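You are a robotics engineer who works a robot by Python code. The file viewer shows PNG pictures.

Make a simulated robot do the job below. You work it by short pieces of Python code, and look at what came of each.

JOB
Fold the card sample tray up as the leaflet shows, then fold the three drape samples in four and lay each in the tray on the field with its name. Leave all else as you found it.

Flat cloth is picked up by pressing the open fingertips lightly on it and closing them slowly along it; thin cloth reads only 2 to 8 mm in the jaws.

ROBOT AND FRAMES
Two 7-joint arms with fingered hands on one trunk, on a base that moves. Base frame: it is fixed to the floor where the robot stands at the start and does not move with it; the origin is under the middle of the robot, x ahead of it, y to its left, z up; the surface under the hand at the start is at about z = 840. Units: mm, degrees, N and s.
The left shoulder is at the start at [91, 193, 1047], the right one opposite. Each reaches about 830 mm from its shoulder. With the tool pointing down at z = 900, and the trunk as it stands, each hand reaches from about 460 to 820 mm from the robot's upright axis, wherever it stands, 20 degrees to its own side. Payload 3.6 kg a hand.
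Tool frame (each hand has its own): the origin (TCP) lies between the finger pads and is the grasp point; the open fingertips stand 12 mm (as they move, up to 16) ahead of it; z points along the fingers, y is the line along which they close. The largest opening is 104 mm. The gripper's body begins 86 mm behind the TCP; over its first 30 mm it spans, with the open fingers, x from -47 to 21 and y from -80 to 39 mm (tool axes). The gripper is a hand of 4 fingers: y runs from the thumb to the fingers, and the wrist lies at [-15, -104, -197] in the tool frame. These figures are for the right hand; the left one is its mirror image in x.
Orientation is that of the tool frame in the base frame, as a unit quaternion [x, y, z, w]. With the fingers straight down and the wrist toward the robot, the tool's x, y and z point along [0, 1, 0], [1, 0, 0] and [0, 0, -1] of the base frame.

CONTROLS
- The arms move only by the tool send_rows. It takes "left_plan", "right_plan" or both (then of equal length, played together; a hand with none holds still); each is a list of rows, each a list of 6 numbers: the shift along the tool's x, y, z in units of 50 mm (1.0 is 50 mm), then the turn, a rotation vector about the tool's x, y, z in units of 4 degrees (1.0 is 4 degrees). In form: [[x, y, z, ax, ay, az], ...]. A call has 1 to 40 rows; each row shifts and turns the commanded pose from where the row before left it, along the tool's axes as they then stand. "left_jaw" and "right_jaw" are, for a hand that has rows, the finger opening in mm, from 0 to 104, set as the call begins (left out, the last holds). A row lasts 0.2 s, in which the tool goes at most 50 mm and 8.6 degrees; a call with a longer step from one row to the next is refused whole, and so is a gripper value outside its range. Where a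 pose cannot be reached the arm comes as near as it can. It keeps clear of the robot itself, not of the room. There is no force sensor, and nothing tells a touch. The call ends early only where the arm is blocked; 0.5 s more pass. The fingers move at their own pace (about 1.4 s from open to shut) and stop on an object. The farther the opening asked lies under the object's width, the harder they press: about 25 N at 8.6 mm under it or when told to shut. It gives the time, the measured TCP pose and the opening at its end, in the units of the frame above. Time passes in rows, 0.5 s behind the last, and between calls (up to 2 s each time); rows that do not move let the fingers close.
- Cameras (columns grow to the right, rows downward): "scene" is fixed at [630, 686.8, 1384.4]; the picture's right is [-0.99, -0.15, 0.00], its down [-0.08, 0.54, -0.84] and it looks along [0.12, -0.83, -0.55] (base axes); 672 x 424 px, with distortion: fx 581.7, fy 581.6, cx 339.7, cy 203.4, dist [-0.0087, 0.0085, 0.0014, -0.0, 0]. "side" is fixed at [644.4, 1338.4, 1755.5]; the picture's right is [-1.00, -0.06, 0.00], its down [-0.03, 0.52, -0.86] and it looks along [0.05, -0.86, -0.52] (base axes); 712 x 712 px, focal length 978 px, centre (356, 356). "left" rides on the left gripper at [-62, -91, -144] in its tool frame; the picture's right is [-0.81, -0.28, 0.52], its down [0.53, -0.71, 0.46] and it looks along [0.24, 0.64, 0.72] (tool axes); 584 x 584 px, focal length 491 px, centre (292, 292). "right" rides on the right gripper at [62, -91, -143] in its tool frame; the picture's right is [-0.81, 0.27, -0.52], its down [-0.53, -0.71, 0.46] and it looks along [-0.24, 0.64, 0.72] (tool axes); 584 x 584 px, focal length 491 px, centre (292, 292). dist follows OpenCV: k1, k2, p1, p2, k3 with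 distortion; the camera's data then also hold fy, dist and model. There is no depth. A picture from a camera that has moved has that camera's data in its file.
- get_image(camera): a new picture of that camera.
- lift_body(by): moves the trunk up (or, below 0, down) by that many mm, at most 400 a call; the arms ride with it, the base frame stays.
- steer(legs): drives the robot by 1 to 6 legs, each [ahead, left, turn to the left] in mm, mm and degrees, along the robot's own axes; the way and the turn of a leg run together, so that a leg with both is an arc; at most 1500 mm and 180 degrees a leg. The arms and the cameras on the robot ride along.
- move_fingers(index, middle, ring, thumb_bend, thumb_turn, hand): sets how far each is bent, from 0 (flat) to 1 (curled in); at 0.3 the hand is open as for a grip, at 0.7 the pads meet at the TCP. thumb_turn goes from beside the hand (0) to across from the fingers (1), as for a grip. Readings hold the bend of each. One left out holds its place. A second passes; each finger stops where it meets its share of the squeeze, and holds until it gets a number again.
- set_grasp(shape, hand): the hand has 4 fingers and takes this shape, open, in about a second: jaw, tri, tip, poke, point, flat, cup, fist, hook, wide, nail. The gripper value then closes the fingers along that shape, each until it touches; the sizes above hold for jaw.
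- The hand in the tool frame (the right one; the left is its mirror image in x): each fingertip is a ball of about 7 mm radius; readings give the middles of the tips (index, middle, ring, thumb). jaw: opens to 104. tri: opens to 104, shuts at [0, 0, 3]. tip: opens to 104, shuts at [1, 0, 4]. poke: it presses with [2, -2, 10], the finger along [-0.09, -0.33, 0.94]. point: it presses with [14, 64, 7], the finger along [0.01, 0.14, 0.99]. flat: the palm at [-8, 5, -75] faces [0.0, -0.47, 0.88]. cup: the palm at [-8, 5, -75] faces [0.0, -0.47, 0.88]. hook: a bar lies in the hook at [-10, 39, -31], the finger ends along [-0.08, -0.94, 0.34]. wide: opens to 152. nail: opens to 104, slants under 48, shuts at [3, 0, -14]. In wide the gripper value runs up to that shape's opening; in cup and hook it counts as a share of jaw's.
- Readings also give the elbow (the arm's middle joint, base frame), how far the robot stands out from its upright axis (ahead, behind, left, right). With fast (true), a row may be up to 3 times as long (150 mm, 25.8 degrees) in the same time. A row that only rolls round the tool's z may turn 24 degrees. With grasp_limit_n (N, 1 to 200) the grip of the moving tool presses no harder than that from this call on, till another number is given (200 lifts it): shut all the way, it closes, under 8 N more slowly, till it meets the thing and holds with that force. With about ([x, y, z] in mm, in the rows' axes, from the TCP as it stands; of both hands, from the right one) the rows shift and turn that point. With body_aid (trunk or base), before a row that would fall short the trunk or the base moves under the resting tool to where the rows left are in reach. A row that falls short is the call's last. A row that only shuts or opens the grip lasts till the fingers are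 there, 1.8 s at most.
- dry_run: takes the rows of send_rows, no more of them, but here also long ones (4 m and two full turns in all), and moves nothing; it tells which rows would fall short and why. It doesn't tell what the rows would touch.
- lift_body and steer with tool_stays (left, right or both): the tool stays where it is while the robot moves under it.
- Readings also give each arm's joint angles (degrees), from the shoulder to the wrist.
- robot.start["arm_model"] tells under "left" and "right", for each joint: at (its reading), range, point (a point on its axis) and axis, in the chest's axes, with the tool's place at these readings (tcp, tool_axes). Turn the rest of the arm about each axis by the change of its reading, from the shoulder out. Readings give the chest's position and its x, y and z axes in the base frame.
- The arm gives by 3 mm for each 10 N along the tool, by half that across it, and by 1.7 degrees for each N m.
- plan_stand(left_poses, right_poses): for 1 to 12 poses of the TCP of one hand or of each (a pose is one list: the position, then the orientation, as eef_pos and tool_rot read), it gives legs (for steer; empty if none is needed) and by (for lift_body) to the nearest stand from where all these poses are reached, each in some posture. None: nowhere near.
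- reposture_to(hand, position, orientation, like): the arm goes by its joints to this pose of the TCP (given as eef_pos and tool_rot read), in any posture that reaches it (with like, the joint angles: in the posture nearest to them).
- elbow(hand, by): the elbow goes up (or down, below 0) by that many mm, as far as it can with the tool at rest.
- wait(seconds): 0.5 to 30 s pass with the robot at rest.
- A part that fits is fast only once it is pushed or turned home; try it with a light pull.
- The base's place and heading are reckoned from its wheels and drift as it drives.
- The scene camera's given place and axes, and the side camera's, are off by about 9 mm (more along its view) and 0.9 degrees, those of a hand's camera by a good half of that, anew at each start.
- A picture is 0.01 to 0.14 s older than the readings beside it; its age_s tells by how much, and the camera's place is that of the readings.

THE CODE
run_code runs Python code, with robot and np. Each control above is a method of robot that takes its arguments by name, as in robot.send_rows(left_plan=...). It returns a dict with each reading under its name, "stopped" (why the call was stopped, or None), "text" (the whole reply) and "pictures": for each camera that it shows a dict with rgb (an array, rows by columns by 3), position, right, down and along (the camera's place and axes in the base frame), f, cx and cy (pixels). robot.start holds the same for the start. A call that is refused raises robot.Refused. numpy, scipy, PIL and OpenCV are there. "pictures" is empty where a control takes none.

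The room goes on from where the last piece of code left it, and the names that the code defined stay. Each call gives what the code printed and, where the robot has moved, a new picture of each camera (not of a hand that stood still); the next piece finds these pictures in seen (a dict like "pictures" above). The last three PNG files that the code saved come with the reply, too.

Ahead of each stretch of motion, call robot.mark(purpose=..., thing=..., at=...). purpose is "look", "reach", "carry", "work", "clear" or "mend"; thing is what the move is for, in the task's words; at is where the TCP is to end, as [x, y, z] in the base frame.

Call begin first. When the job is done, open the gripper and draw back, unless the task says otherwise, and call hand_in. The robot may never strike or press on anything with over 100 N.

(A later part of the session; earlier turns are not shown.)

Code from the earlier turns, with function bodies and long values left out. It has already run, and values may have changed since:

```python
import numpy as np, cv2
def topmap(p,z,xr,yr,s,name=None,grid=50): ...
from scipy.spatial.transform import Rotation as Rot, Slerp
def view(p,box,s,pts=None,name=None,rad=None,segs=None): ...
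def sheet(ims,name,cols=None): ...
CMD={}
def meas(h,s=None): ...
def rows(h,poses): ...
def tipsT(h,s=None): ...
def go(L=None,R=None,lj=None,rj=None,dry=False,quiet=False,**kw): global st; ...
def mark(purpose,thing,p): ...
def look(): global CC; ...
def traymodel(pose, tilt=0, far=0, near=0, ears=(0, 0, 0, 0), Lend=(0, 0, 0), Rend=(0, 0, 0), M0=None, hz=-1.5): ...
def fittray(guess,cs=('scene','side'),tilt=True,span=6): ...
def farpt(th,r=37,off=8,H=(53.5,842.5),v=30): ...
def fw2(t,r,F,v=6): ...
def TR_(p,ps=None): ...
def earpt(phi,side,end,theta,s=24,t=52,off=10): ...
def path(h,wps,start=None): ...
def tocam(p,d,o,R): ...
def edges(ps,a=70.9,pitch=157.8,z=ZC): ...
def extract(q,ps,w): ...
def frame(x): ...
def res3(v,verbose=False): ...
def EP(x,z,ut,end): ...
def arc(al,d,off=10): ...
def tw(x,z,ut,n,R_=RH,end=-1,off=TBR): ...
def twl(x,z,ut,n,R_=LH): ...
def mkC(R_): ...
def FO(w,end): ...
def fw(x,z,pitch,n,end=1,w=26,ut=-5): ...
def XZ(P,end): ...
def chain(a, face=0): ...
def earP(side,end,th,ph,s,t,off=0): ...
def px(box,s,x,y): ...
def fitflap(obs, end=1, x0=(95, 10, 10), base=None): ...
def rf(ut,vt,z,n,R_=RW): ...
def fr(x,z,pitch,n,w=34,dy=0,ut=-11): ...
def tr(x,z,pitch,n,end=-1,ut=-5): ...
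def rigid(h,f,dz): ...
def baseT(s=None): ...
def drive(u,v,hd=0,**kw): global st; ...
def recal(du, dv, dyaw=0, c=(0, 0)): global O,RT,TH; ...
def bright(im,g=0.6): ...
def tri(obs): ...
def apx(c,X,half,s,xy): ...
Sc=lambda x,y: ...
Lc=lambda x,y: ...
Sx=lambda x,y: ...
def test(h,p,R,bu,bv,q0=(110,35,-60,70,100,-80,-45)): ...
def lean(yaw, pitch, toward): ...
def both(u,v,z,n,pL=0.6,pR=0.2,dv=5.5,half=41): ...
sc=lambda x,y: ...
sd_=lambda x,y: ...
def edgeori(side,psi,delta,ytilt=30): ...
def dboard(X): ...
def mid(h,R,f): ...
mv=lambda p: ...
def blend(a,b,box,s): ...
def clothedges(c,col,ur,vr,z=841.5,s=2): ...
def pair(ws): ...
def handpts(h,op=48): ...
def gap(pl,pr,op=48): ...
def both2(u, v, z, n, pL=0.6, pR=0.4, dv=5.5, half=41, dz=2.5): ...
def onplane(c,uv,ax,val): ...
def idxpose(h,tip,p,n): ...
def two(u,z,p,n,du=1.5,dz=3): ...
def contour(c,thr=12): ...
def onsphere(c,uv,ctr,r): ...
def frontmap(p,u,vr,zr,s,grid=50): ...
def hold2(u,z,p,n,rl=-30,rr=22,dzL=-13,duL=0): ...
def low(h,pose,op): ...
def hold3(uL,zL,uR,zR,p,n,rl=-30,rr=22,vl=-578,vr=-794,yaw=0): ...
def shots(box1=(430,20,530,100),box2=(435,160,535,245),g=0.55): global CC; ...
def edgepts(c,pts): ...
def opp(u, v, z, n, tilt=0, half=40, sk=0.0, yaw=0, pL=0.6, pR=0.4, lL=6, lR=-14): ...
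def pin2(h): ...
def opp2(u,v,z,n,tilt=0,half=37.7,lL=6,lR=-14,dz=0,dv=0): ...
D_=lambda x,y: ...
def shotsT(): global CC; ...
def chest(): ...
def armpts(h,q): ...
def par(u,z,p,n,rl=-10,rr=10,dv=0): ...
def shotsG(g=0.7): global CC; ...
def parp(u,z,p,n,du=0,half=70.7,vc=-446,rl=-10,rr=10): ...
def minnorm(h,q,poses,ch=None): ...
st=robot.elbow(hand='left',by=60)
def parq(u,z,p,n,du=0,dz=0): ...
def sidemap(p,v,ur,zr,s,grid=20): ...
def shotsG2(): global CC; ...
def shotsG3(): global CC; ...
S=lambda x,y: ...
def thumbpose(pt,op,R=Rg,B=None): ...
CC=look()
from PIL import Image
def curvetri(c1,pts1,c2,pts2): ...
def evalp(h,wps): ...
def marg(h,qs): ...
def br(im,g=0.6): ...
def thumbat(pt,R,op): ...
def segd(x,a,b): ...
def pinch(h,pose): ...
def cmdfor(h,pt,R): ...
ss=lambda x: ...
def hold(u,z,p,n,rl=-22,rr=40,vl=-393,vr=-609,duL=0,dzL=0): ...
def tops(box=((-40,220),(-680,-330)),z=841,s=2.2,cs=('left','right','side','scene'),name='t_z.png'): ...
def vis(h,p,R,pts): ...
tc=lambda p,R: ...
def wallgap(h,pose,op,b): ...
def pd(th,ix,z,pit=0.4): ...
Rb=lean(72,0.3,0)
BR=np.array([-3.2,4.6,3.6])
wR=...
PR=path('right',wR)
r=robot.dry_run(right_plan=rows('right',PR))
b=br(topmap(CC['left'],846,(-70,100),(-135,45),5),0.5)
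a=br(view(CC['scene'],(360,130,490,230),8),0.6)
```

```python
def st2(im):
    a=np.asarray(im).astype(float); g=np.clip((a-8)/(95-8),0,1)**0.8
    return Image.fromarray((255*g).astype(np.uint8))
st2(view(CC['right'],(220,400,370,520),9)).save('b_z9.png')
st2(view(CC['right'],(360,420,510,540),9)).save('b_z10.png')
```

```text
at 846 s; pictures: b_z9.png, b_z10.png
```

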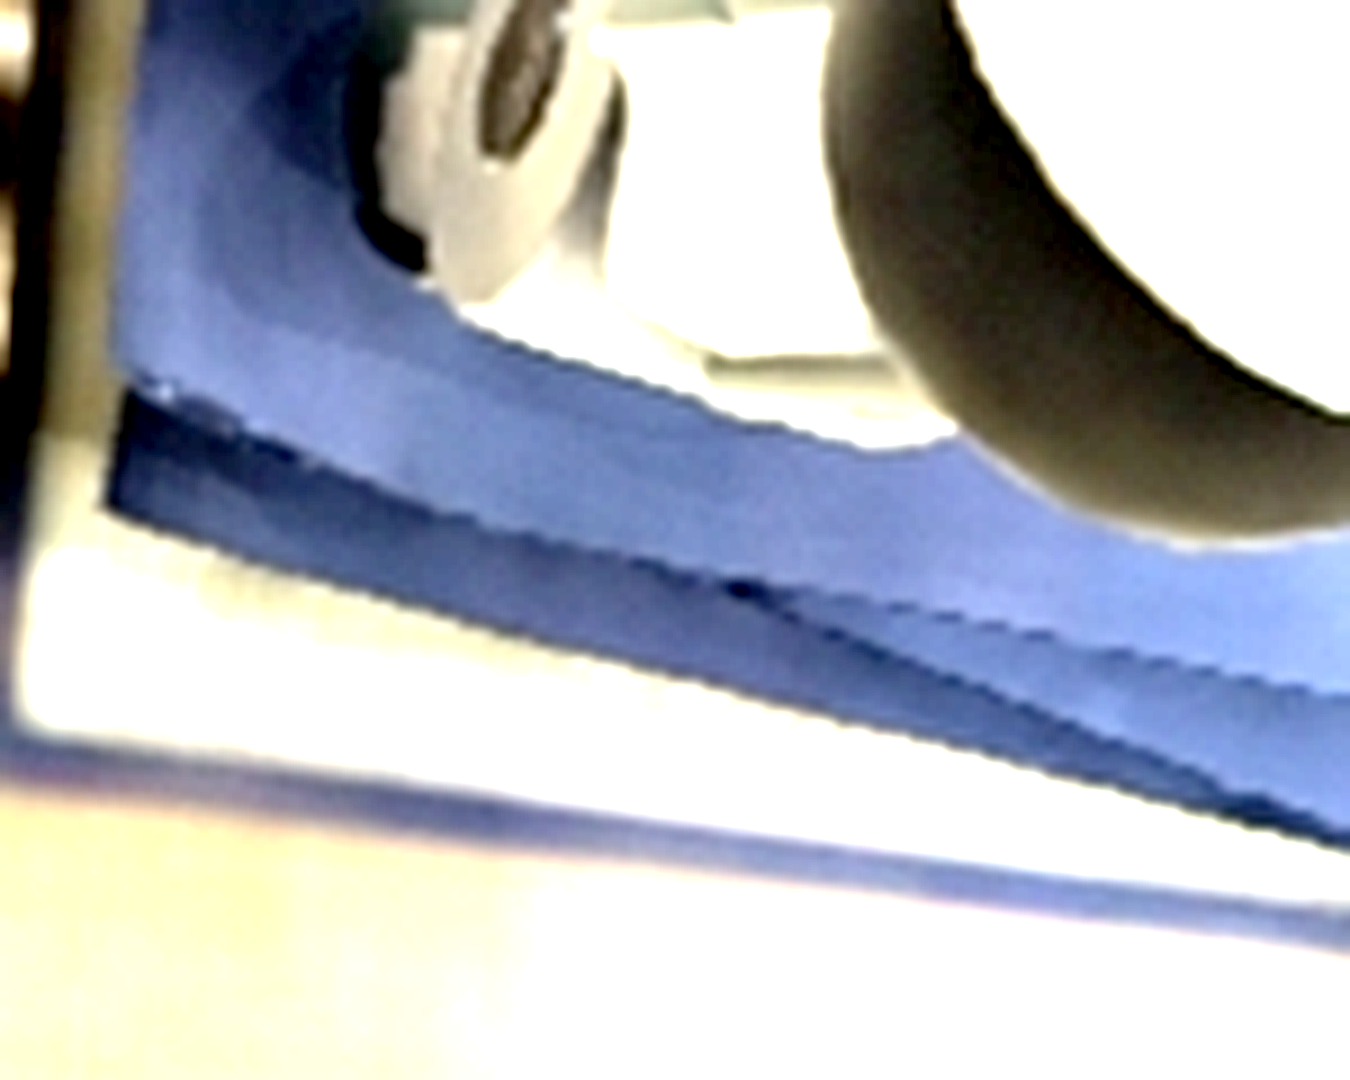

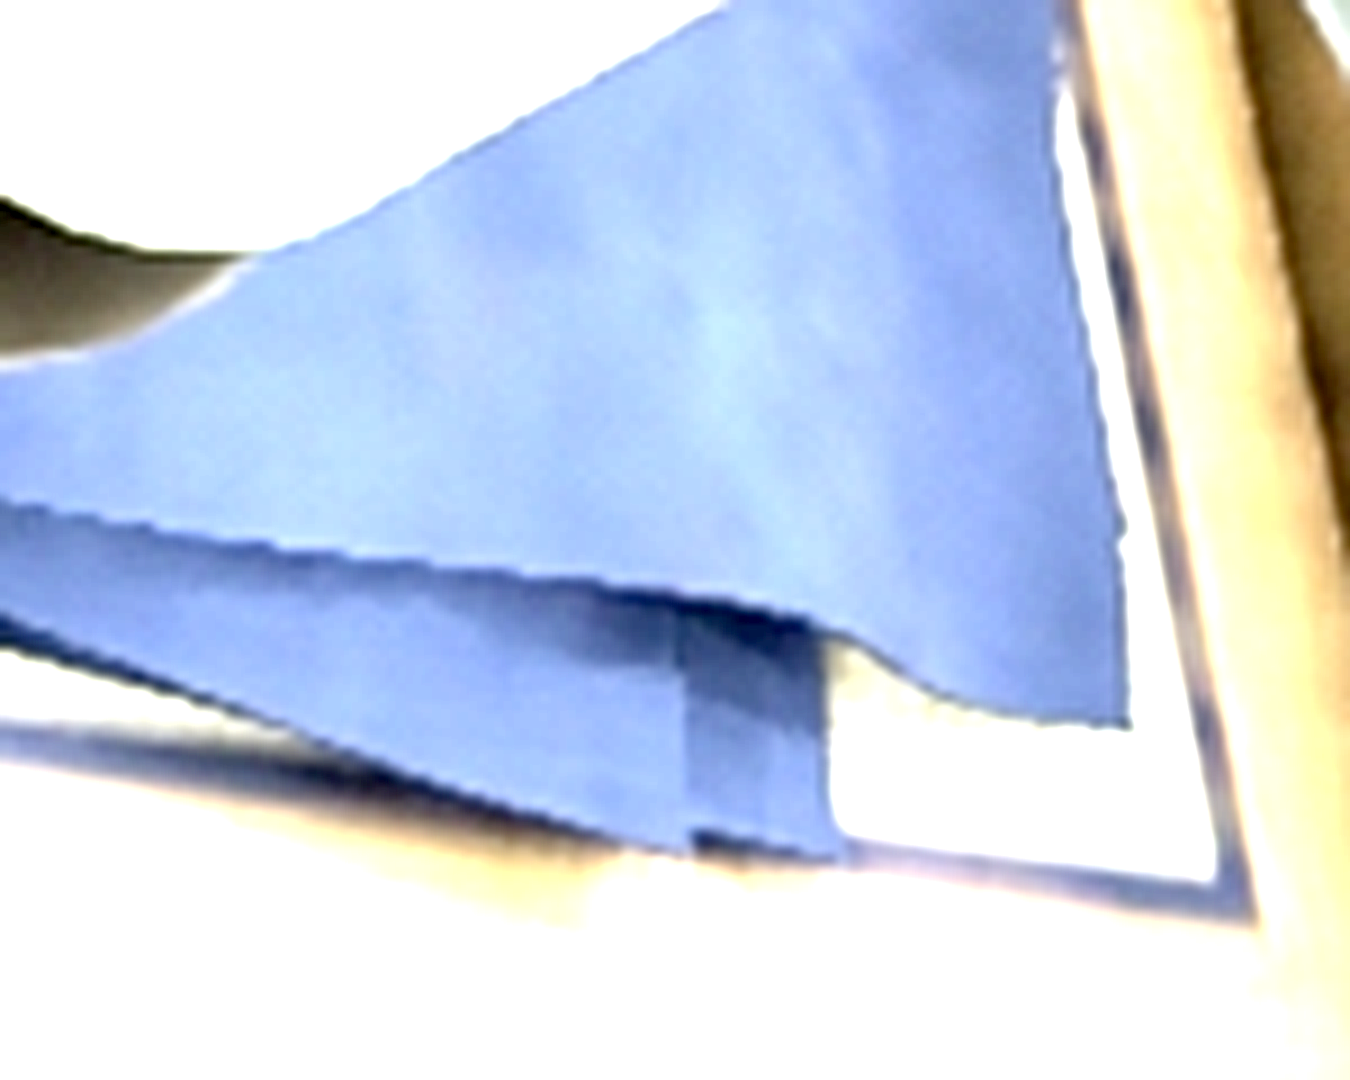

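```python
BL=np.array([-5.0,-0.8,-2.2]); BR=np.array([-3.0,4.5,3.6])
Rr=lean(85,22,-8); Rl=lean(-90,22,-4)
tR=np.array([0.1,37.5,3.8]); tL=np.array([0.8,41.8,3.4])
ixR=lambda p,R=Rr: np.array(p,float)-BR-R@tR
ixL=lambda p,R=Rl: np.array(p,float)-BL-R@tL
wR=[(CMD['right'][0]+[0,-2,22],None,2),(ixR((5,-88,892)),mid('right',Rr,0.7),4),(ixR((32,-97,874)),Rr,4),(ixR((33,-97,863)),None,3)]
wL=[(ixL((20,-15,990)),mid('left',Rl,0.55),5),(ixL((64,-66,900)),Rl,5),(ixL((68.5,-76,863)),None,3)]
evalp('left',wL); evalp('right',wR); PL=path('left',wL); PR=path('right',wR)
print([round(gap(a,b,65)) for a,b in zip(PL,PR)])
print('end of drag',gap((ixL((68.5,-76,851)),Rl),(ixR((56,-99,852)),Rr),65))
print(wallgap('left',(ixL((68.5,-76,851)),Rl),70,BL-[4,0,0]),wallgap('right',(ixR((56,-99,852)),Rr),60,BR-[4,0,0]),np.min([wallgap('right',p,60,BR-[4,0,0]) for p in PR],0))
print([round((p[0]+BR+p[1]@np.array([0,-38,3]))[2]) for p in PR])
r=robot.dry_run(left_plan=rows('left',PL),right_plan=rows('right',PR)); print(r['text'][:100])
```

```text
left q end [120.  39. -69.  75.  91. -94. -55.] min/max q6 -109 -94 elbow [-176.  117. 1033.] min elbow z 1033.0
right q end [122.  -1. -74.  67.  78. -86. -19.] min/max q6 -87 -72 elbow [-125. -406. 1037.] min elbow z 983.0
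[81, 63, 47, 38, 26, 14, 1, -12, -23, -24, -27, -29, -26]
end of drag -28.491402198941877
[123.9, 13.2, 159.3] [104.0, 17.3, 90.6] [10.4 39.1 96.4]
[872, 883, 893, 903, 911, 916, 915, 911, 906, 902, 898, 894, 891]
every row is in reach
left fingertips at the last pose, as now bent (base frame): [[664.0, -265.0, 8
at 846 s; pictures: scene, side
```

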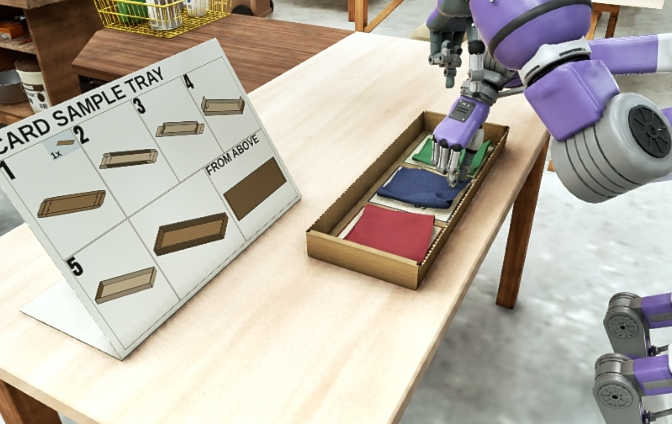

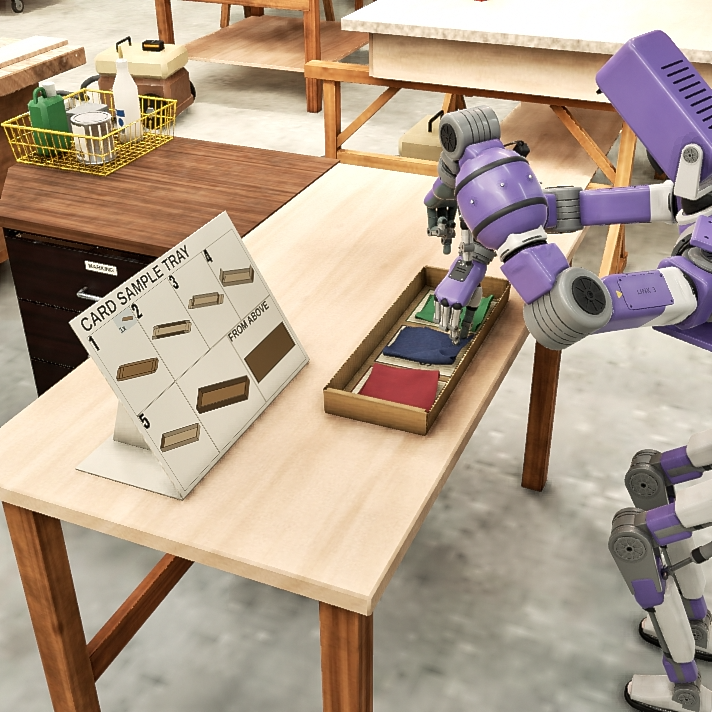

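```python
BR=np.array([-4.8,5.0,3.2])
p1,R1,op1=pd((34,-97.3),(70,-82.5),862,pit=-0.3); print(p1,op1,wallgap('right',(p1-[0,0,11],R1),op1,BR-[4,0,0]))
wR=[(CMD['right'][0]+[0,0,18],None,2),((10,-80,892),mid('right',R1,0.55),4),(p1+[-3,0,12],R1,4),(p1,None,2)]
evalp('right',wR); PR=path('right',wR); print(min(gap(CMD['left'],p,70) for p in PR),np.min([wallgap('right',p,op1,BR-[4,0,0]) for p in PR],0))
# the fingers open only once they are off the cloth
mark('mend','blue sample: draw the inner layers out square',p1)
go(None,PR[:2],quiet=True)
go(None,PR[2:],rj=op1)
look()
tp=tipsT('right')
br(topmap(CC['right'],846,(-10,100),(-135,-45),8),0.5).save('b_a1.png')
```

```text
[ 56.78159776 -94.90756537 862.59994791] 23.623514743661058 [74.6, 7.6, 137.4]
right q end [115.   0. -74.  80.  47. -81.  53.] min/max q6 -82 -72 elbow [-127. -416.  998.] min elbow z 983.0
80.24587338920206 [ 12.5  12.  139.1]
t 849.8 stopped None
right pos [ 53.3 -88.  866.3] err [-3.4  6.9  3.7] rot err [0.2 0.4 0.6] open 23.2 q [115.9, -0.2, -74.5, 79.6, 48.0, -80.6, 53.2]
   tips [[71.2, -80.3, 862.5], [53.0, -96.6, 913.6], [56.9, -114.0, 921.2], [35.2, -95.8, 862.7]] tool [[0.1, 19.4, 3.8], [-7.5, -3.7, -47.3], [-25.0, -6.9, -55.0], [-0.1, -19.7, 3.6]]
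>> right joints allow a turn about the tool's z of: [60.0, -80.0]
at 850 s; pictures: scene, right, side, b_a1.png
```

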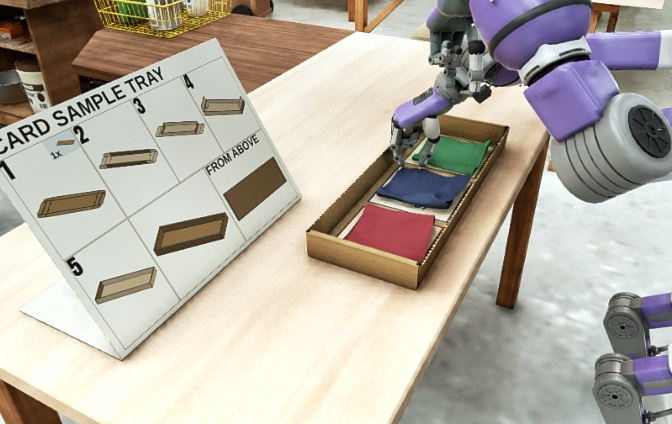

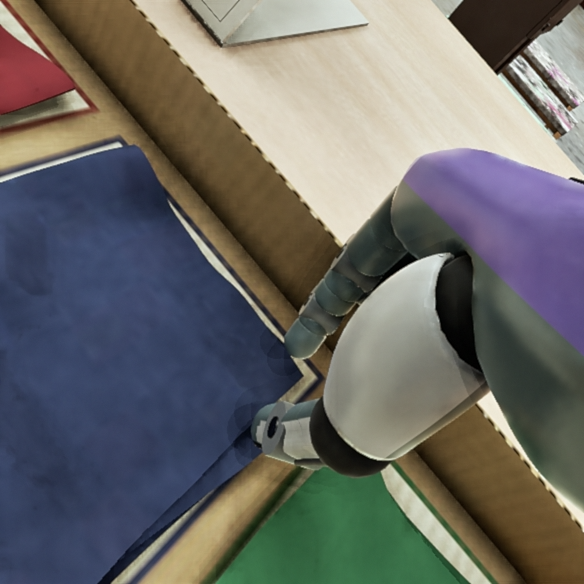

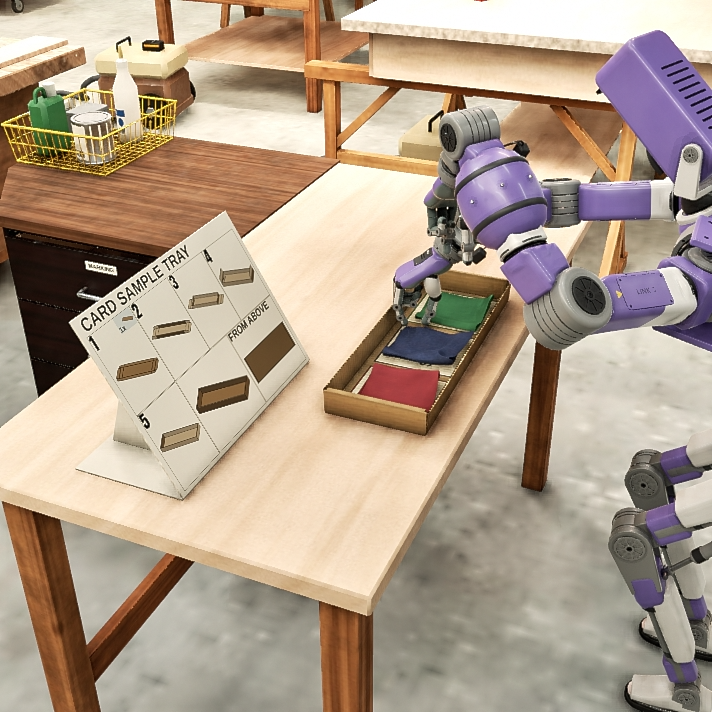

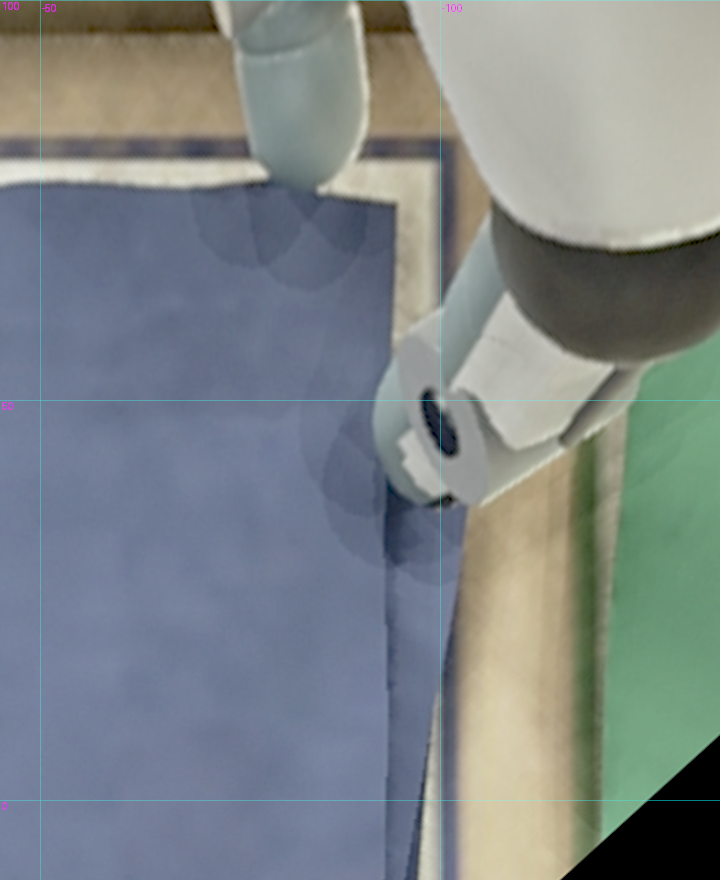

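```python
BR=np.array([-3.4,6.9,3.7])
def pdd(th,ix,z): 
    p,R,op=pd(th,ix,z,pit=0.5); R=Rot.from_euler('z',-0.6,degrees=True).as_matrix()@R; return p,R,op
pa,Ra,opa=pdd((37,-99.7),(71.7,-81.6),848.9)
go(None,[(pa+[0,0,5],Ra,3),(pa,None,3),(None,None,1)])
look(); i0=br(view(CC['right'],(150,270,400,520),3),0.5)
print(opa)
```

```text
t 851.3 stopped None
right pos [ 54.7 -92.2 855.9] err [-3.1  5.3  6.9] rot err [0.3 0.3 0.4] open 23.8 q [114.7, 0.8, -74.4, 79.1, 49.5, -77.8, 47.9]
   tips [[71.8, -83.2, 851.9], [55.4, -100.6, 903.2], [60.7, -117.6, 910.8], [37.2, -101.4, 852.5]] tool [[0.1, 19.4, 3.8], [-7.5, -3.7, -47.3], [-25.0, -6.9, -55.0], [-0.1, -19.7, 3.6]]
>> right joints allow a turn about the tool's z of: [60.0, -80.0]
23.836939072952557
at 851 s; pictures: scene, right, side
```

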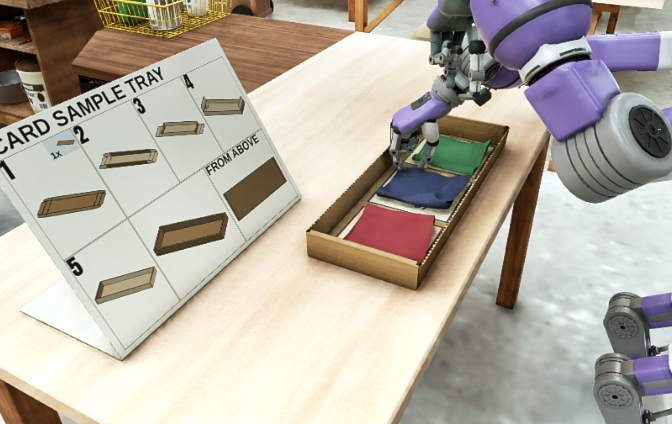

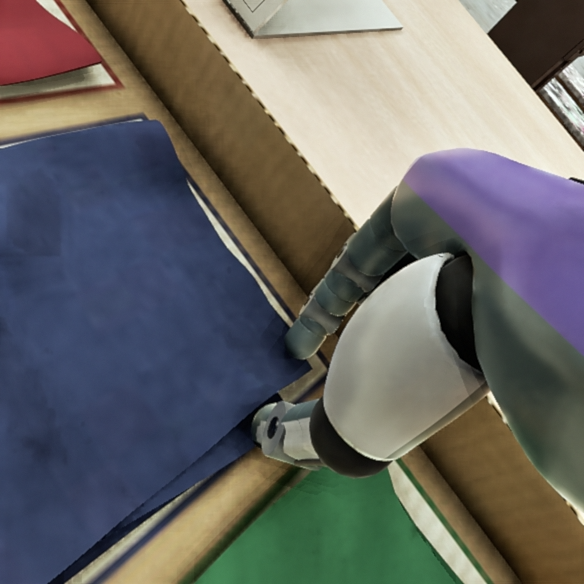

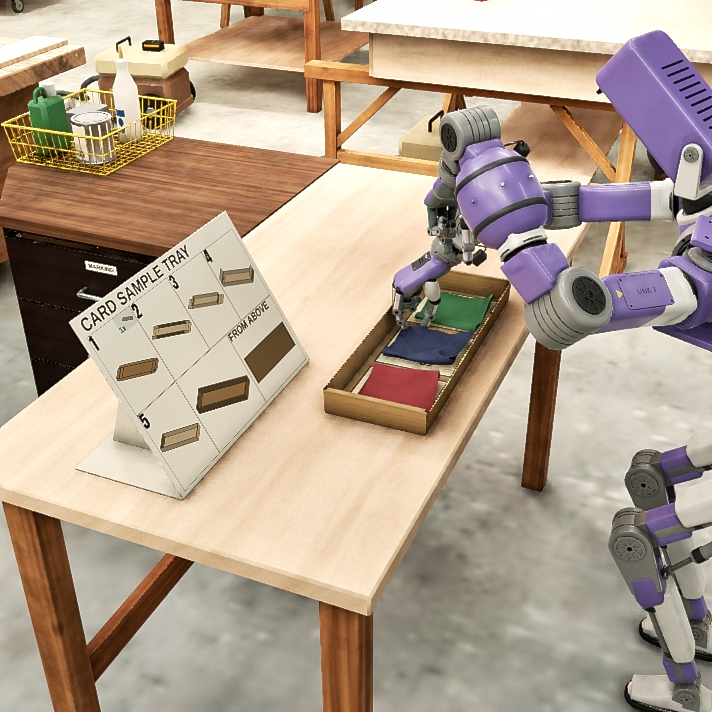

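```python
BR=np.array([-3.1,5.3,3.7])
pb,Rb2,opb=pdd((47.5,-101.3),(71.3,-83.2),849.1); pc,Rc2,opc=pdd((58,-101.2),(70.8,-83.2),849.2); print(opb,opc)
go(None,[(pb,Rb2,2)],rj=opb,quiet=True)
go(None,[(pc,Rc2,3)],rj=opc)
look()
a=br(topmap(CC['right'],846,(-70,100),(-135,45),4.5),0.5); b=br(view(CC['scene'],(360,130,490,230),7),0.6)
sheet([a,b],'b_a2.png')
```

```text
14.600668888839252 6.787100307645634
t 853.4 stopped None
right pos [ 64.1 -92.8 853.7] err [-3.4  4.7  4.4] rot err [0.2 0.1 0.4] open 9.9 q [113.5, 2.4, -70.3, 71.7, 65.4, -67.8, 11.2]
   tips [[66.3, -86.7, 851.7], [70.1, -99.1, 911.6], [83.3, -110.5, 918.0], [60.1, -98.6, 853.0]] tool [[1.8, 6.2, 2.0], [-8.3, -2.0, -57.9], [-25.6, -3.6, -64.4], [-0.1, -7.1, 0.7]]
>> right joints allow a turn about the tool's z of: [90.0, -50.0]
at 854 s; pictures: scene, right, side, b_a2.png
```

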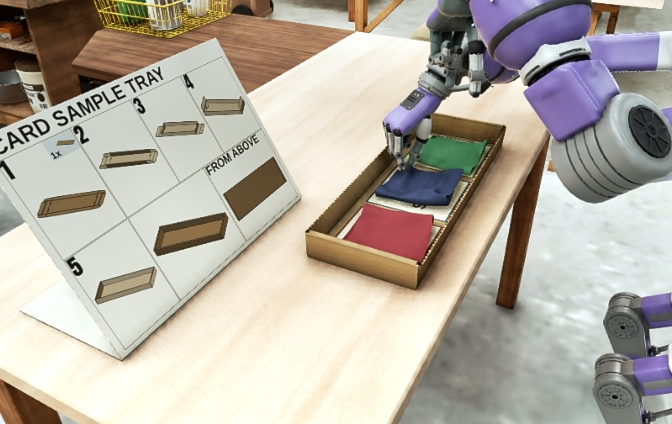

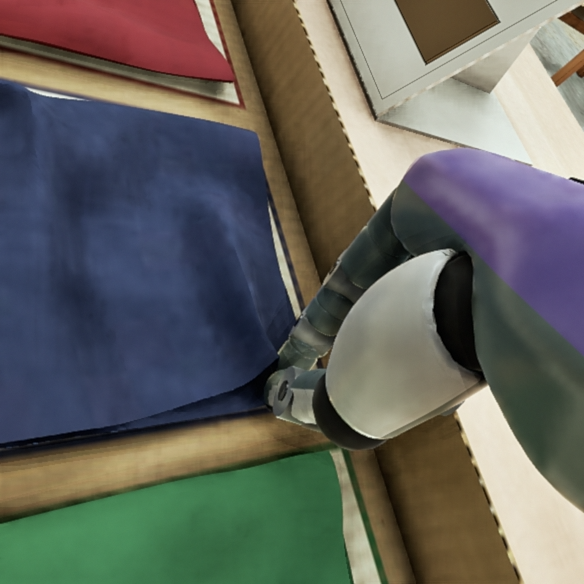

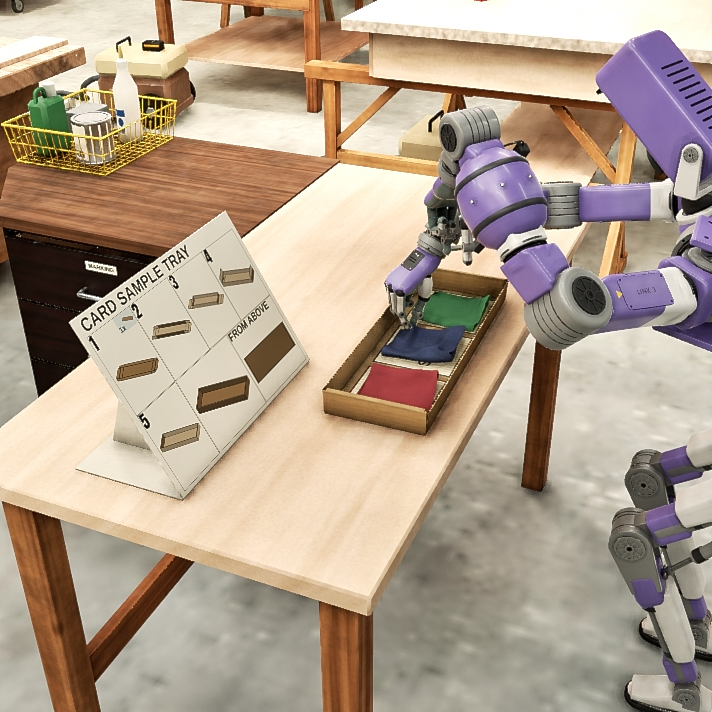

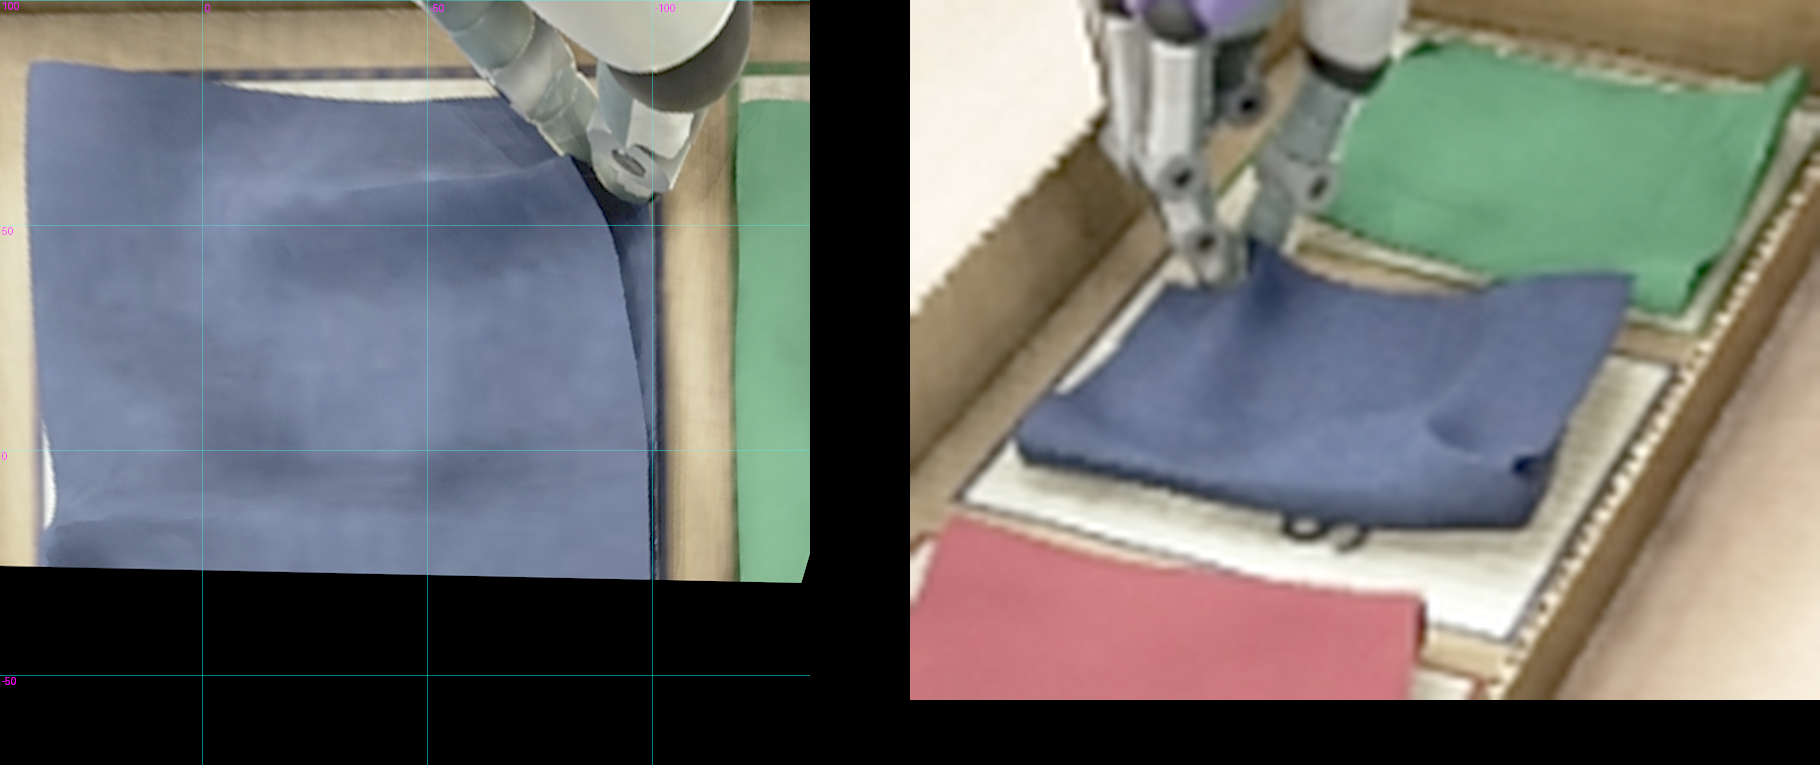

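```python
a=br(topmap(CC['left'],850,(-70,100),(-135,45),4.5),0.5); b=br(view(CC['side'],(375,305,480,380),8),0.6)
sheet([a,b],'b_a3.png')
print(fittray((13,-31,0.2),cs=('left',),tilt=False))
br(view(CC['right'],(0,330,330,470),4.5),0.4).save('b_a4.png')
```

```text
(array([ 13.98, -29.99,   0.62]), np.float64(-20.8))
at 854 s; pictures: b_a3.png, b_a4.png
```

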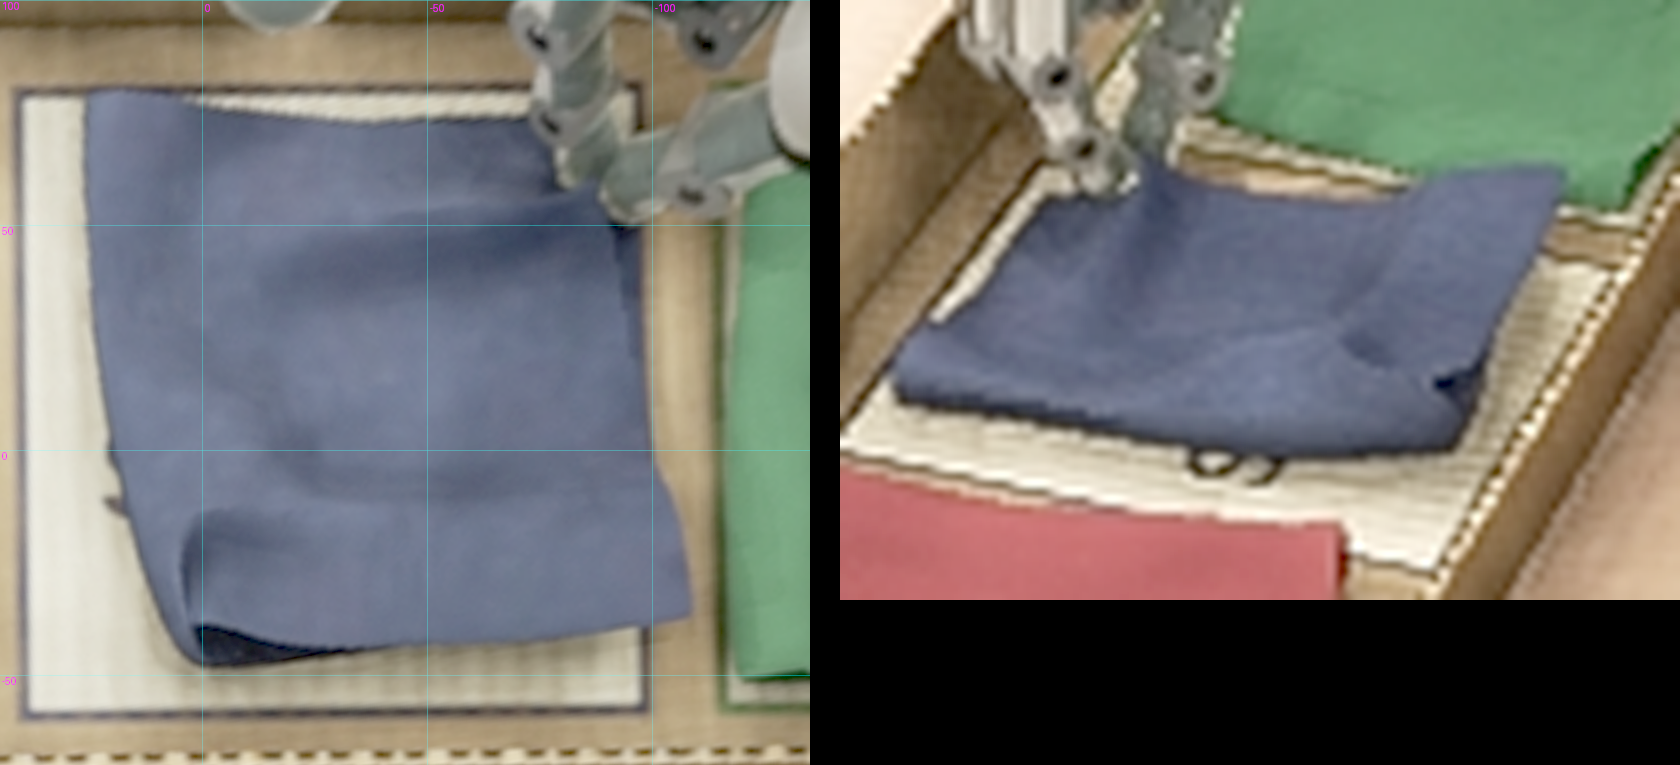

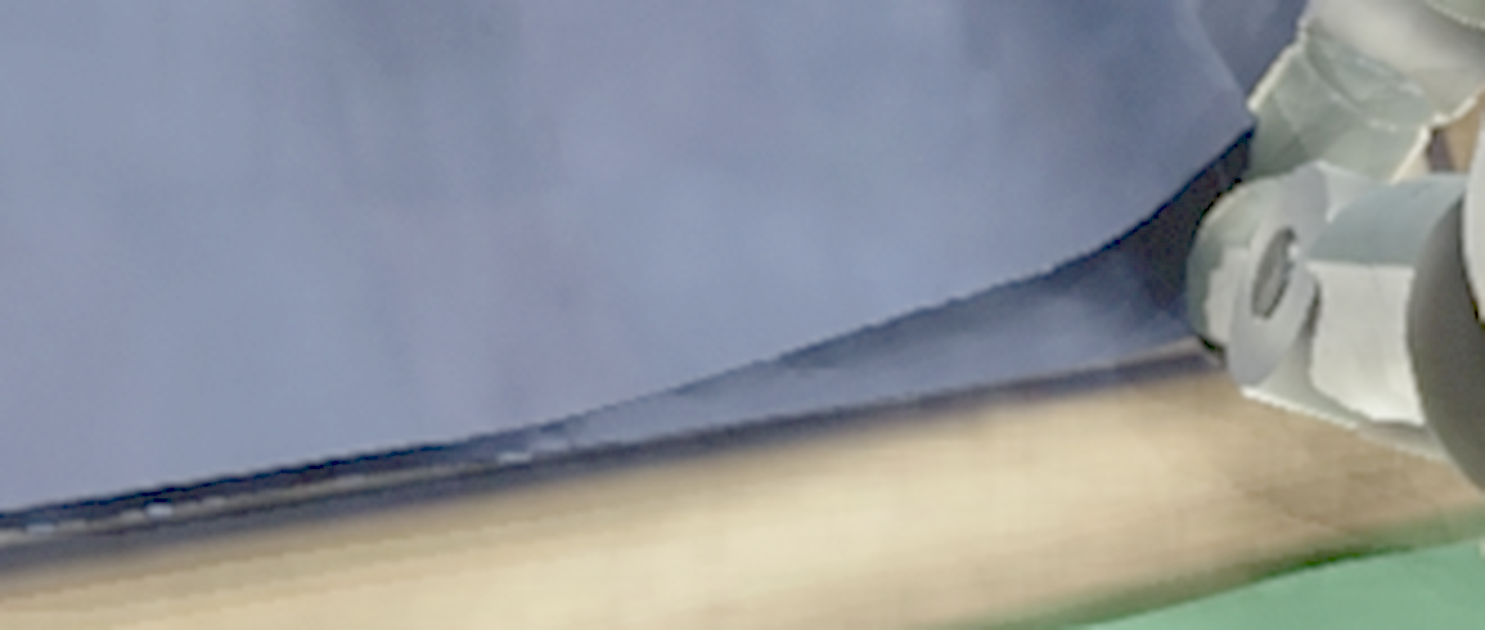

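```python
BL=np.array([-5.0,-0.8,-2.2]); mR=(meas('right')[0],meas('right')[1])
thL=lambda p,R: np.array(p,float)-BL-R@np.array([0,-8,3.8])
out=[]
for yaw in (-90,-70,-50,-30):
    for pit in (0,-10,-20):
        for ln in (0,-12):
            R_=lean(yaw,pit,ln)
            g=[gap((thL(p,R_)+BL,R_),mR,4) for p in ((12,-58,857),(-35,-58,857))]
            P=path('left',[(thL((0,-58,900),R_),R_,8),(thL((-35,-58,857),R_),R_,3)]); q=minnorm('left',st['left_joint angles'],P)
            wg=wallgap('left',P[-1],4,BL-[7,0,0])
            out.append((yaw,pit,ln,np.round(g).tolist(),wg[0],round(marg('left',q[4:])),armpts('left',q[-1])[0][3].tolist()))
for o in out: print(o)
```

```text
(-90, 0, 0, [-18.0, 17.0], 22.0, 23, [-253.0, 191.0, 997.0])
(-90, 0, -12, [-4.0, 15.0], 14.0, 29, [-283.0, 211.0, 1001.0])
(-90, -10, 0, [-12.0, 23.0], 21.3, 27, [-269.0, 200.0, 987.0])
(-90, -10, -12, [5.0, 30.0], 14.0, 33, [-299.0, 218.0, 993.0])
(-90, -20, 0, [-6.0, 32.0], 21.0, 31, [-283.0, 205.0, 976.0])
(-90, -20, -12, [9.0, 43.0], 13.4, 37, [-310.0, 221.0, 983.0])
(-70, 0, 0, [-20.0, 18.0], 15.7, 28, [-277.0, 208.0, 1005.0])
(-70, 0, -12, [-5.0, 19.0], 7.5, 26, [-308.0, 225.0, 1009.0])
(-70, -10, 0, [-10.0, 29.0], 12.7, 34, [-304.0, 222.0, 1000.0])
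(-70, -10, -12, [4.0, 35.0], 3.8, 27, [-334.0, 235.0, 1007.0])
(-70, -20, 0, [-0.0, 39.0], 8.6, 36, [-327.0, 231.0, 995.0])
(-70, -20, -12, [10.0, 50.0], -0.5, 29, [-354.0, 241.0, 1005.0])
(-50, 0, 0, [-15.0, 22.0], 10.2, 27, [-292.0, 218.0, 1013.0])
(-50, 0, -12, [-3.0, 20.0], 1.8, 18, [-323.0, 232.0, 1016.0])
(-50, -10, 0, [-6.0, 31.0], 5.2, 24, [-326.0, 233.0, 1013.0])
(-50, -10, -12, [7.0, 34.0], -4.7, 17, [-355.0, 243.0, 1020.0])
(-50, -20, 0, [4.0, 43.0], -1.9, 22, [-356.0, 243.0, 1017.0])
(-50, -20, -12, [17.0, 47.0], -10.8, 17, [-380.0, 249.0, 1025.0])
(-30, 0, 0, [-8.0, 28.0], 6.3, 21, [-295.0, 220.0, 1020.0])
(-30, 0, -12, [5.0, 24.0], -2.4, 12, [-323.0, 233.0, 1018.0])
(-30, -10, 0, [5.0, 32.0], -0.3, 15, [-329.0, 235.0, 1019.0])
(-30, -10, -12, [16.0, 34.0], -9.8, 8, [-356.0, 243.0, 1019.0])
(-30, -20, 0, [16.0, 41.0], -8.2, 11, [-361.0, 245.0, 1021.0])
(-30, -20, -12, [28.0, 46.0], -17.0, 6, [-382.0, 249.0, 1022.0])
at 854 s; pictures: none, as the robot has not moved
```

```python
Rs=lean(-90,-18,-12)
wL=[(thL((-25,-5,985),Rs),mid('left',Rs,0.6),5),(thL((-10,-52,900),Rs),Rs,5),(thL((-8,-58,868),Rs),None,3),(thL((-12,-58,856.5),Rs),None,3),(thL((-36,-58,856),Rs),None,5)]
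evalp('left',wL); PL=path('left',wL)
print([round(gap((p[0]+BL,p[1]),mR,4)) for p in PL],np.min([wallgap('left',p,4,BL-[7,0,0]) for p in PL],0))
r=robot.dry_run(left_plan=rows('left',PL)); print(r['text'][:60])
if 'every row' in r['text'] and min(gap((p[0]+BL,p[1]),mR,4) for p in PL)>15:
    mark('mend','blue sample: stroke the slack out to the fold',wL[-1][0])
    go(wL,None,lj=12)
    look()
    a=br(topmap(CC['right'],846,(-70,100),(-135,45),4.5),0.5); b=br(view(CC['scene'],(360,130,490,230),7),0.6)
    sheet([a,b],'b_a5.png')
```

```text
left q end [ 93.  68. -54. 104. 125. -63. -73.] min/max q6 -105 -63 elbow [-309.  222.  986.] min elbow z 981.0
[147, 129, 109, 90, 75, 62, 45, 31, 21, 18, 17, 19, 21, 24, 26, 26, 28, 31, 35, 39, 42] [ 12.3  80.6 185.1]
every row is in reach
left fingertips at the last pose, as n
t 859.0 stopped None
left pos [-39.4 -64.3 862.8] err [-7.2 -0.7 -1.4] rot err [-0.2 -0.5 -0.2] open 11.0 q [92.0, 68.9, -54.3, 105.3, 125.7, -61.9, -73.8]
   tips [[-41.0, -77.9, 862.8], [-40.6, -46.5, 908.1], [-25.6, -41.6, 918.0], [-37.8, -52.4, 855.5]] tool [[-1.5, 13.0, 3.9], [8.6, -3.0, -47.8], [25.4, -5.6, -55.5], [0.0, -13.7, 3.4]]
>> left joints allow a turn about the tool's z of: [140.0, -40.0]
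at 859 s; pictures: scene, left, side, b_a5.png
```

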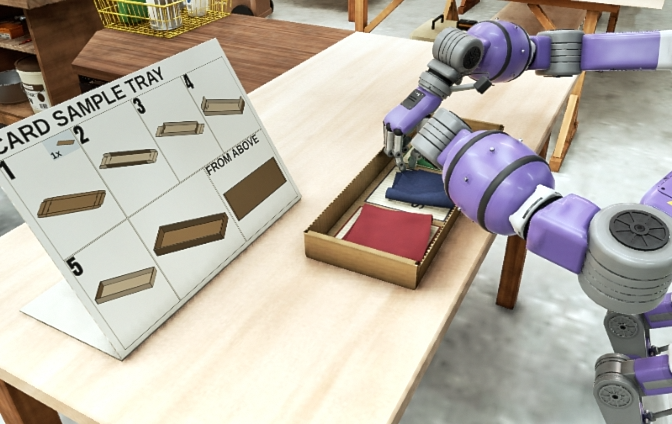

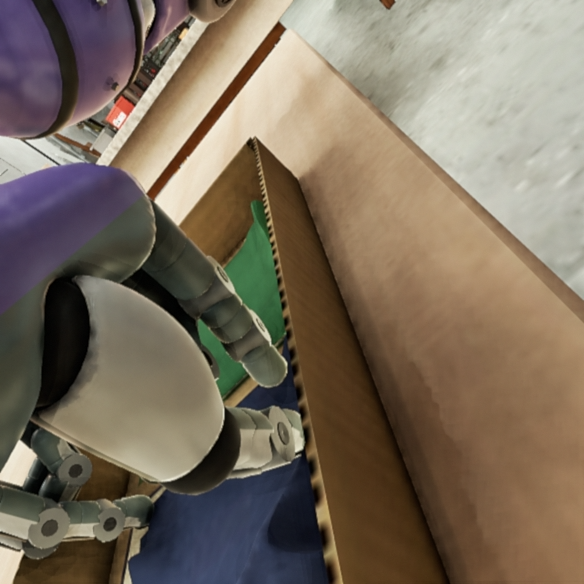

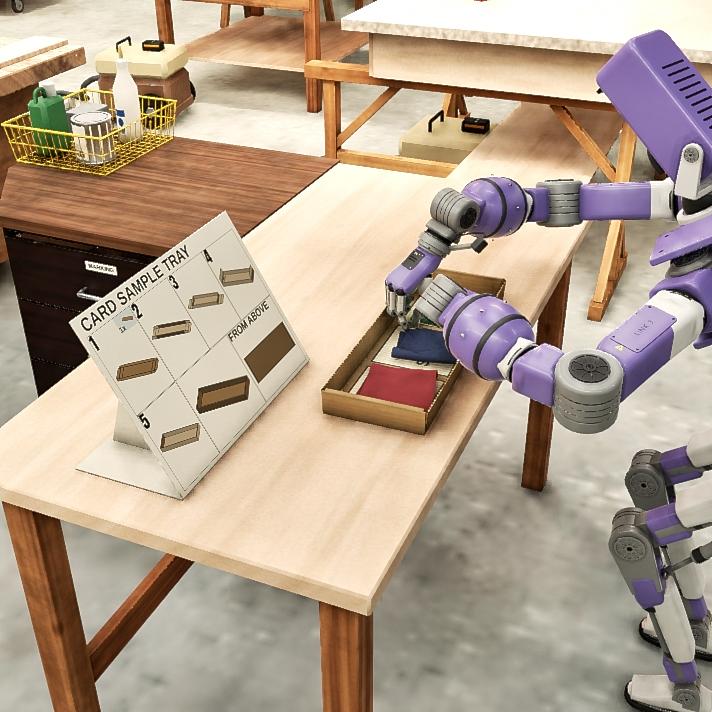

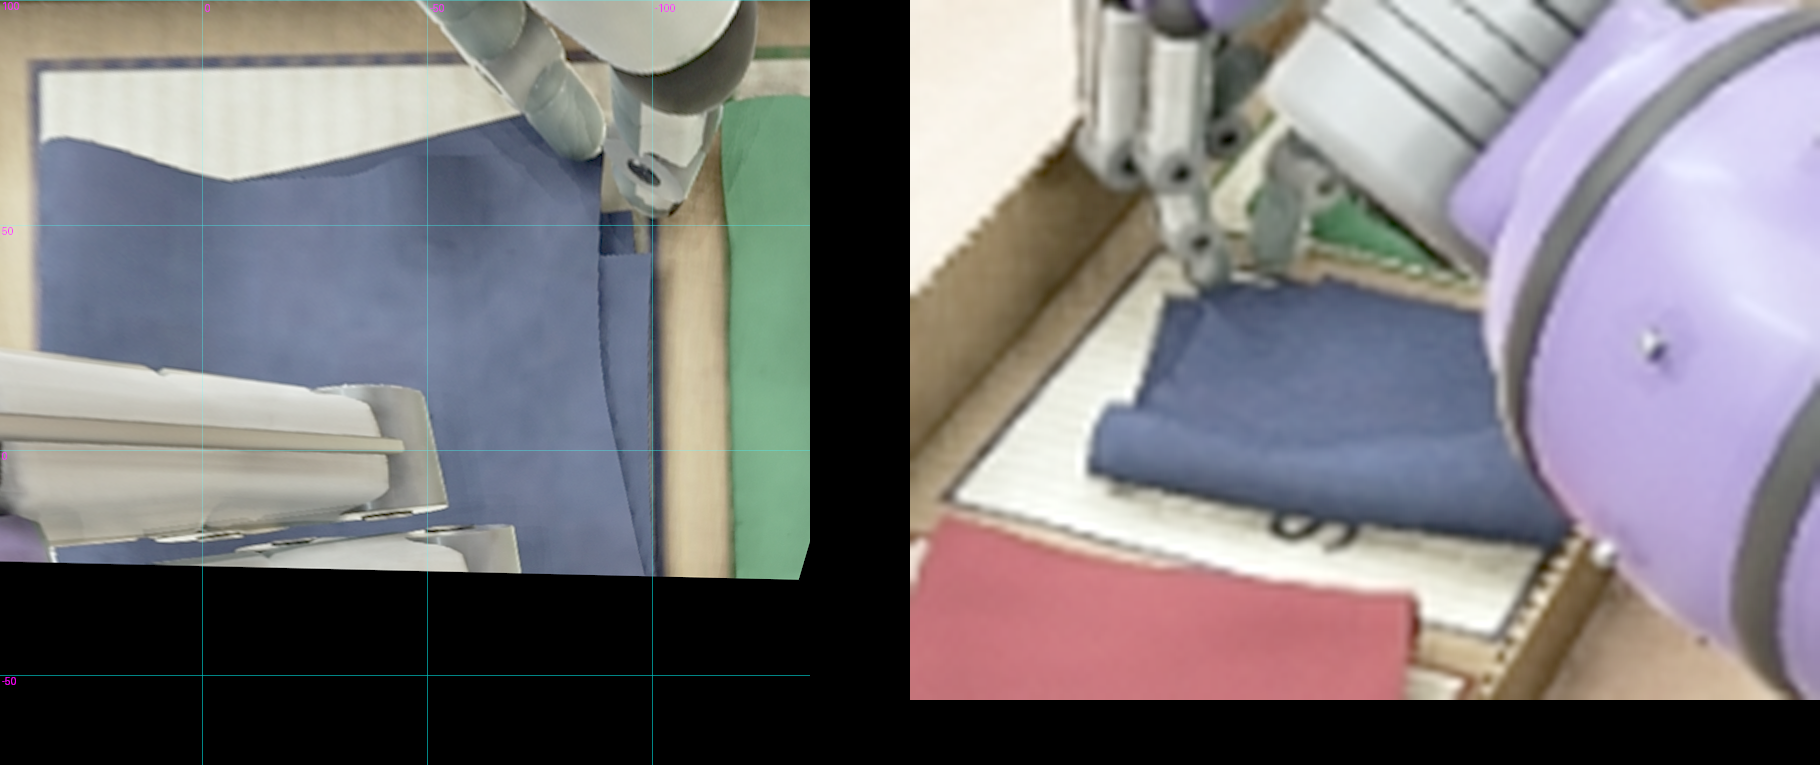

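```python
print(st['right_opening'],st['right_fingertips'],tipsT('right').round(1).tolist())
for uv in ((385.7,197.1),(452,208)): print(onplane('scene',uv,2,850))
print(fittray((14,-30,0.6),cs=('right',),tilt=False),fittray((14,-30,0.6),cs=('scene','side'),tilt=False))
br(view(CC['right'],(0,60,360,470),3),0.5).save('b_a6.png')
```

```text
6.0 [[0.9, 8.8, 4.7], [-8.2, -3.3, -46.7], [-25.2, -8.2, -54.8], [-0.2, -9.9, 3.2]] [[67.6, -84.2, 850.5], [68.2, -99.3, 901.9], [79.2, -113.2, 909.9], [57.7, -100.0, 852.0]]
[ 52.8  23.8 850. ]
[-59.1   4.2 850. ]
(array([ 17.74, -29.98,   0.84]), np.float64(-7.2)) (array([ 16.95, -30.67,   1.69]), np.float64(-9.6))
at 859 s; pictures: b_a6.png
```

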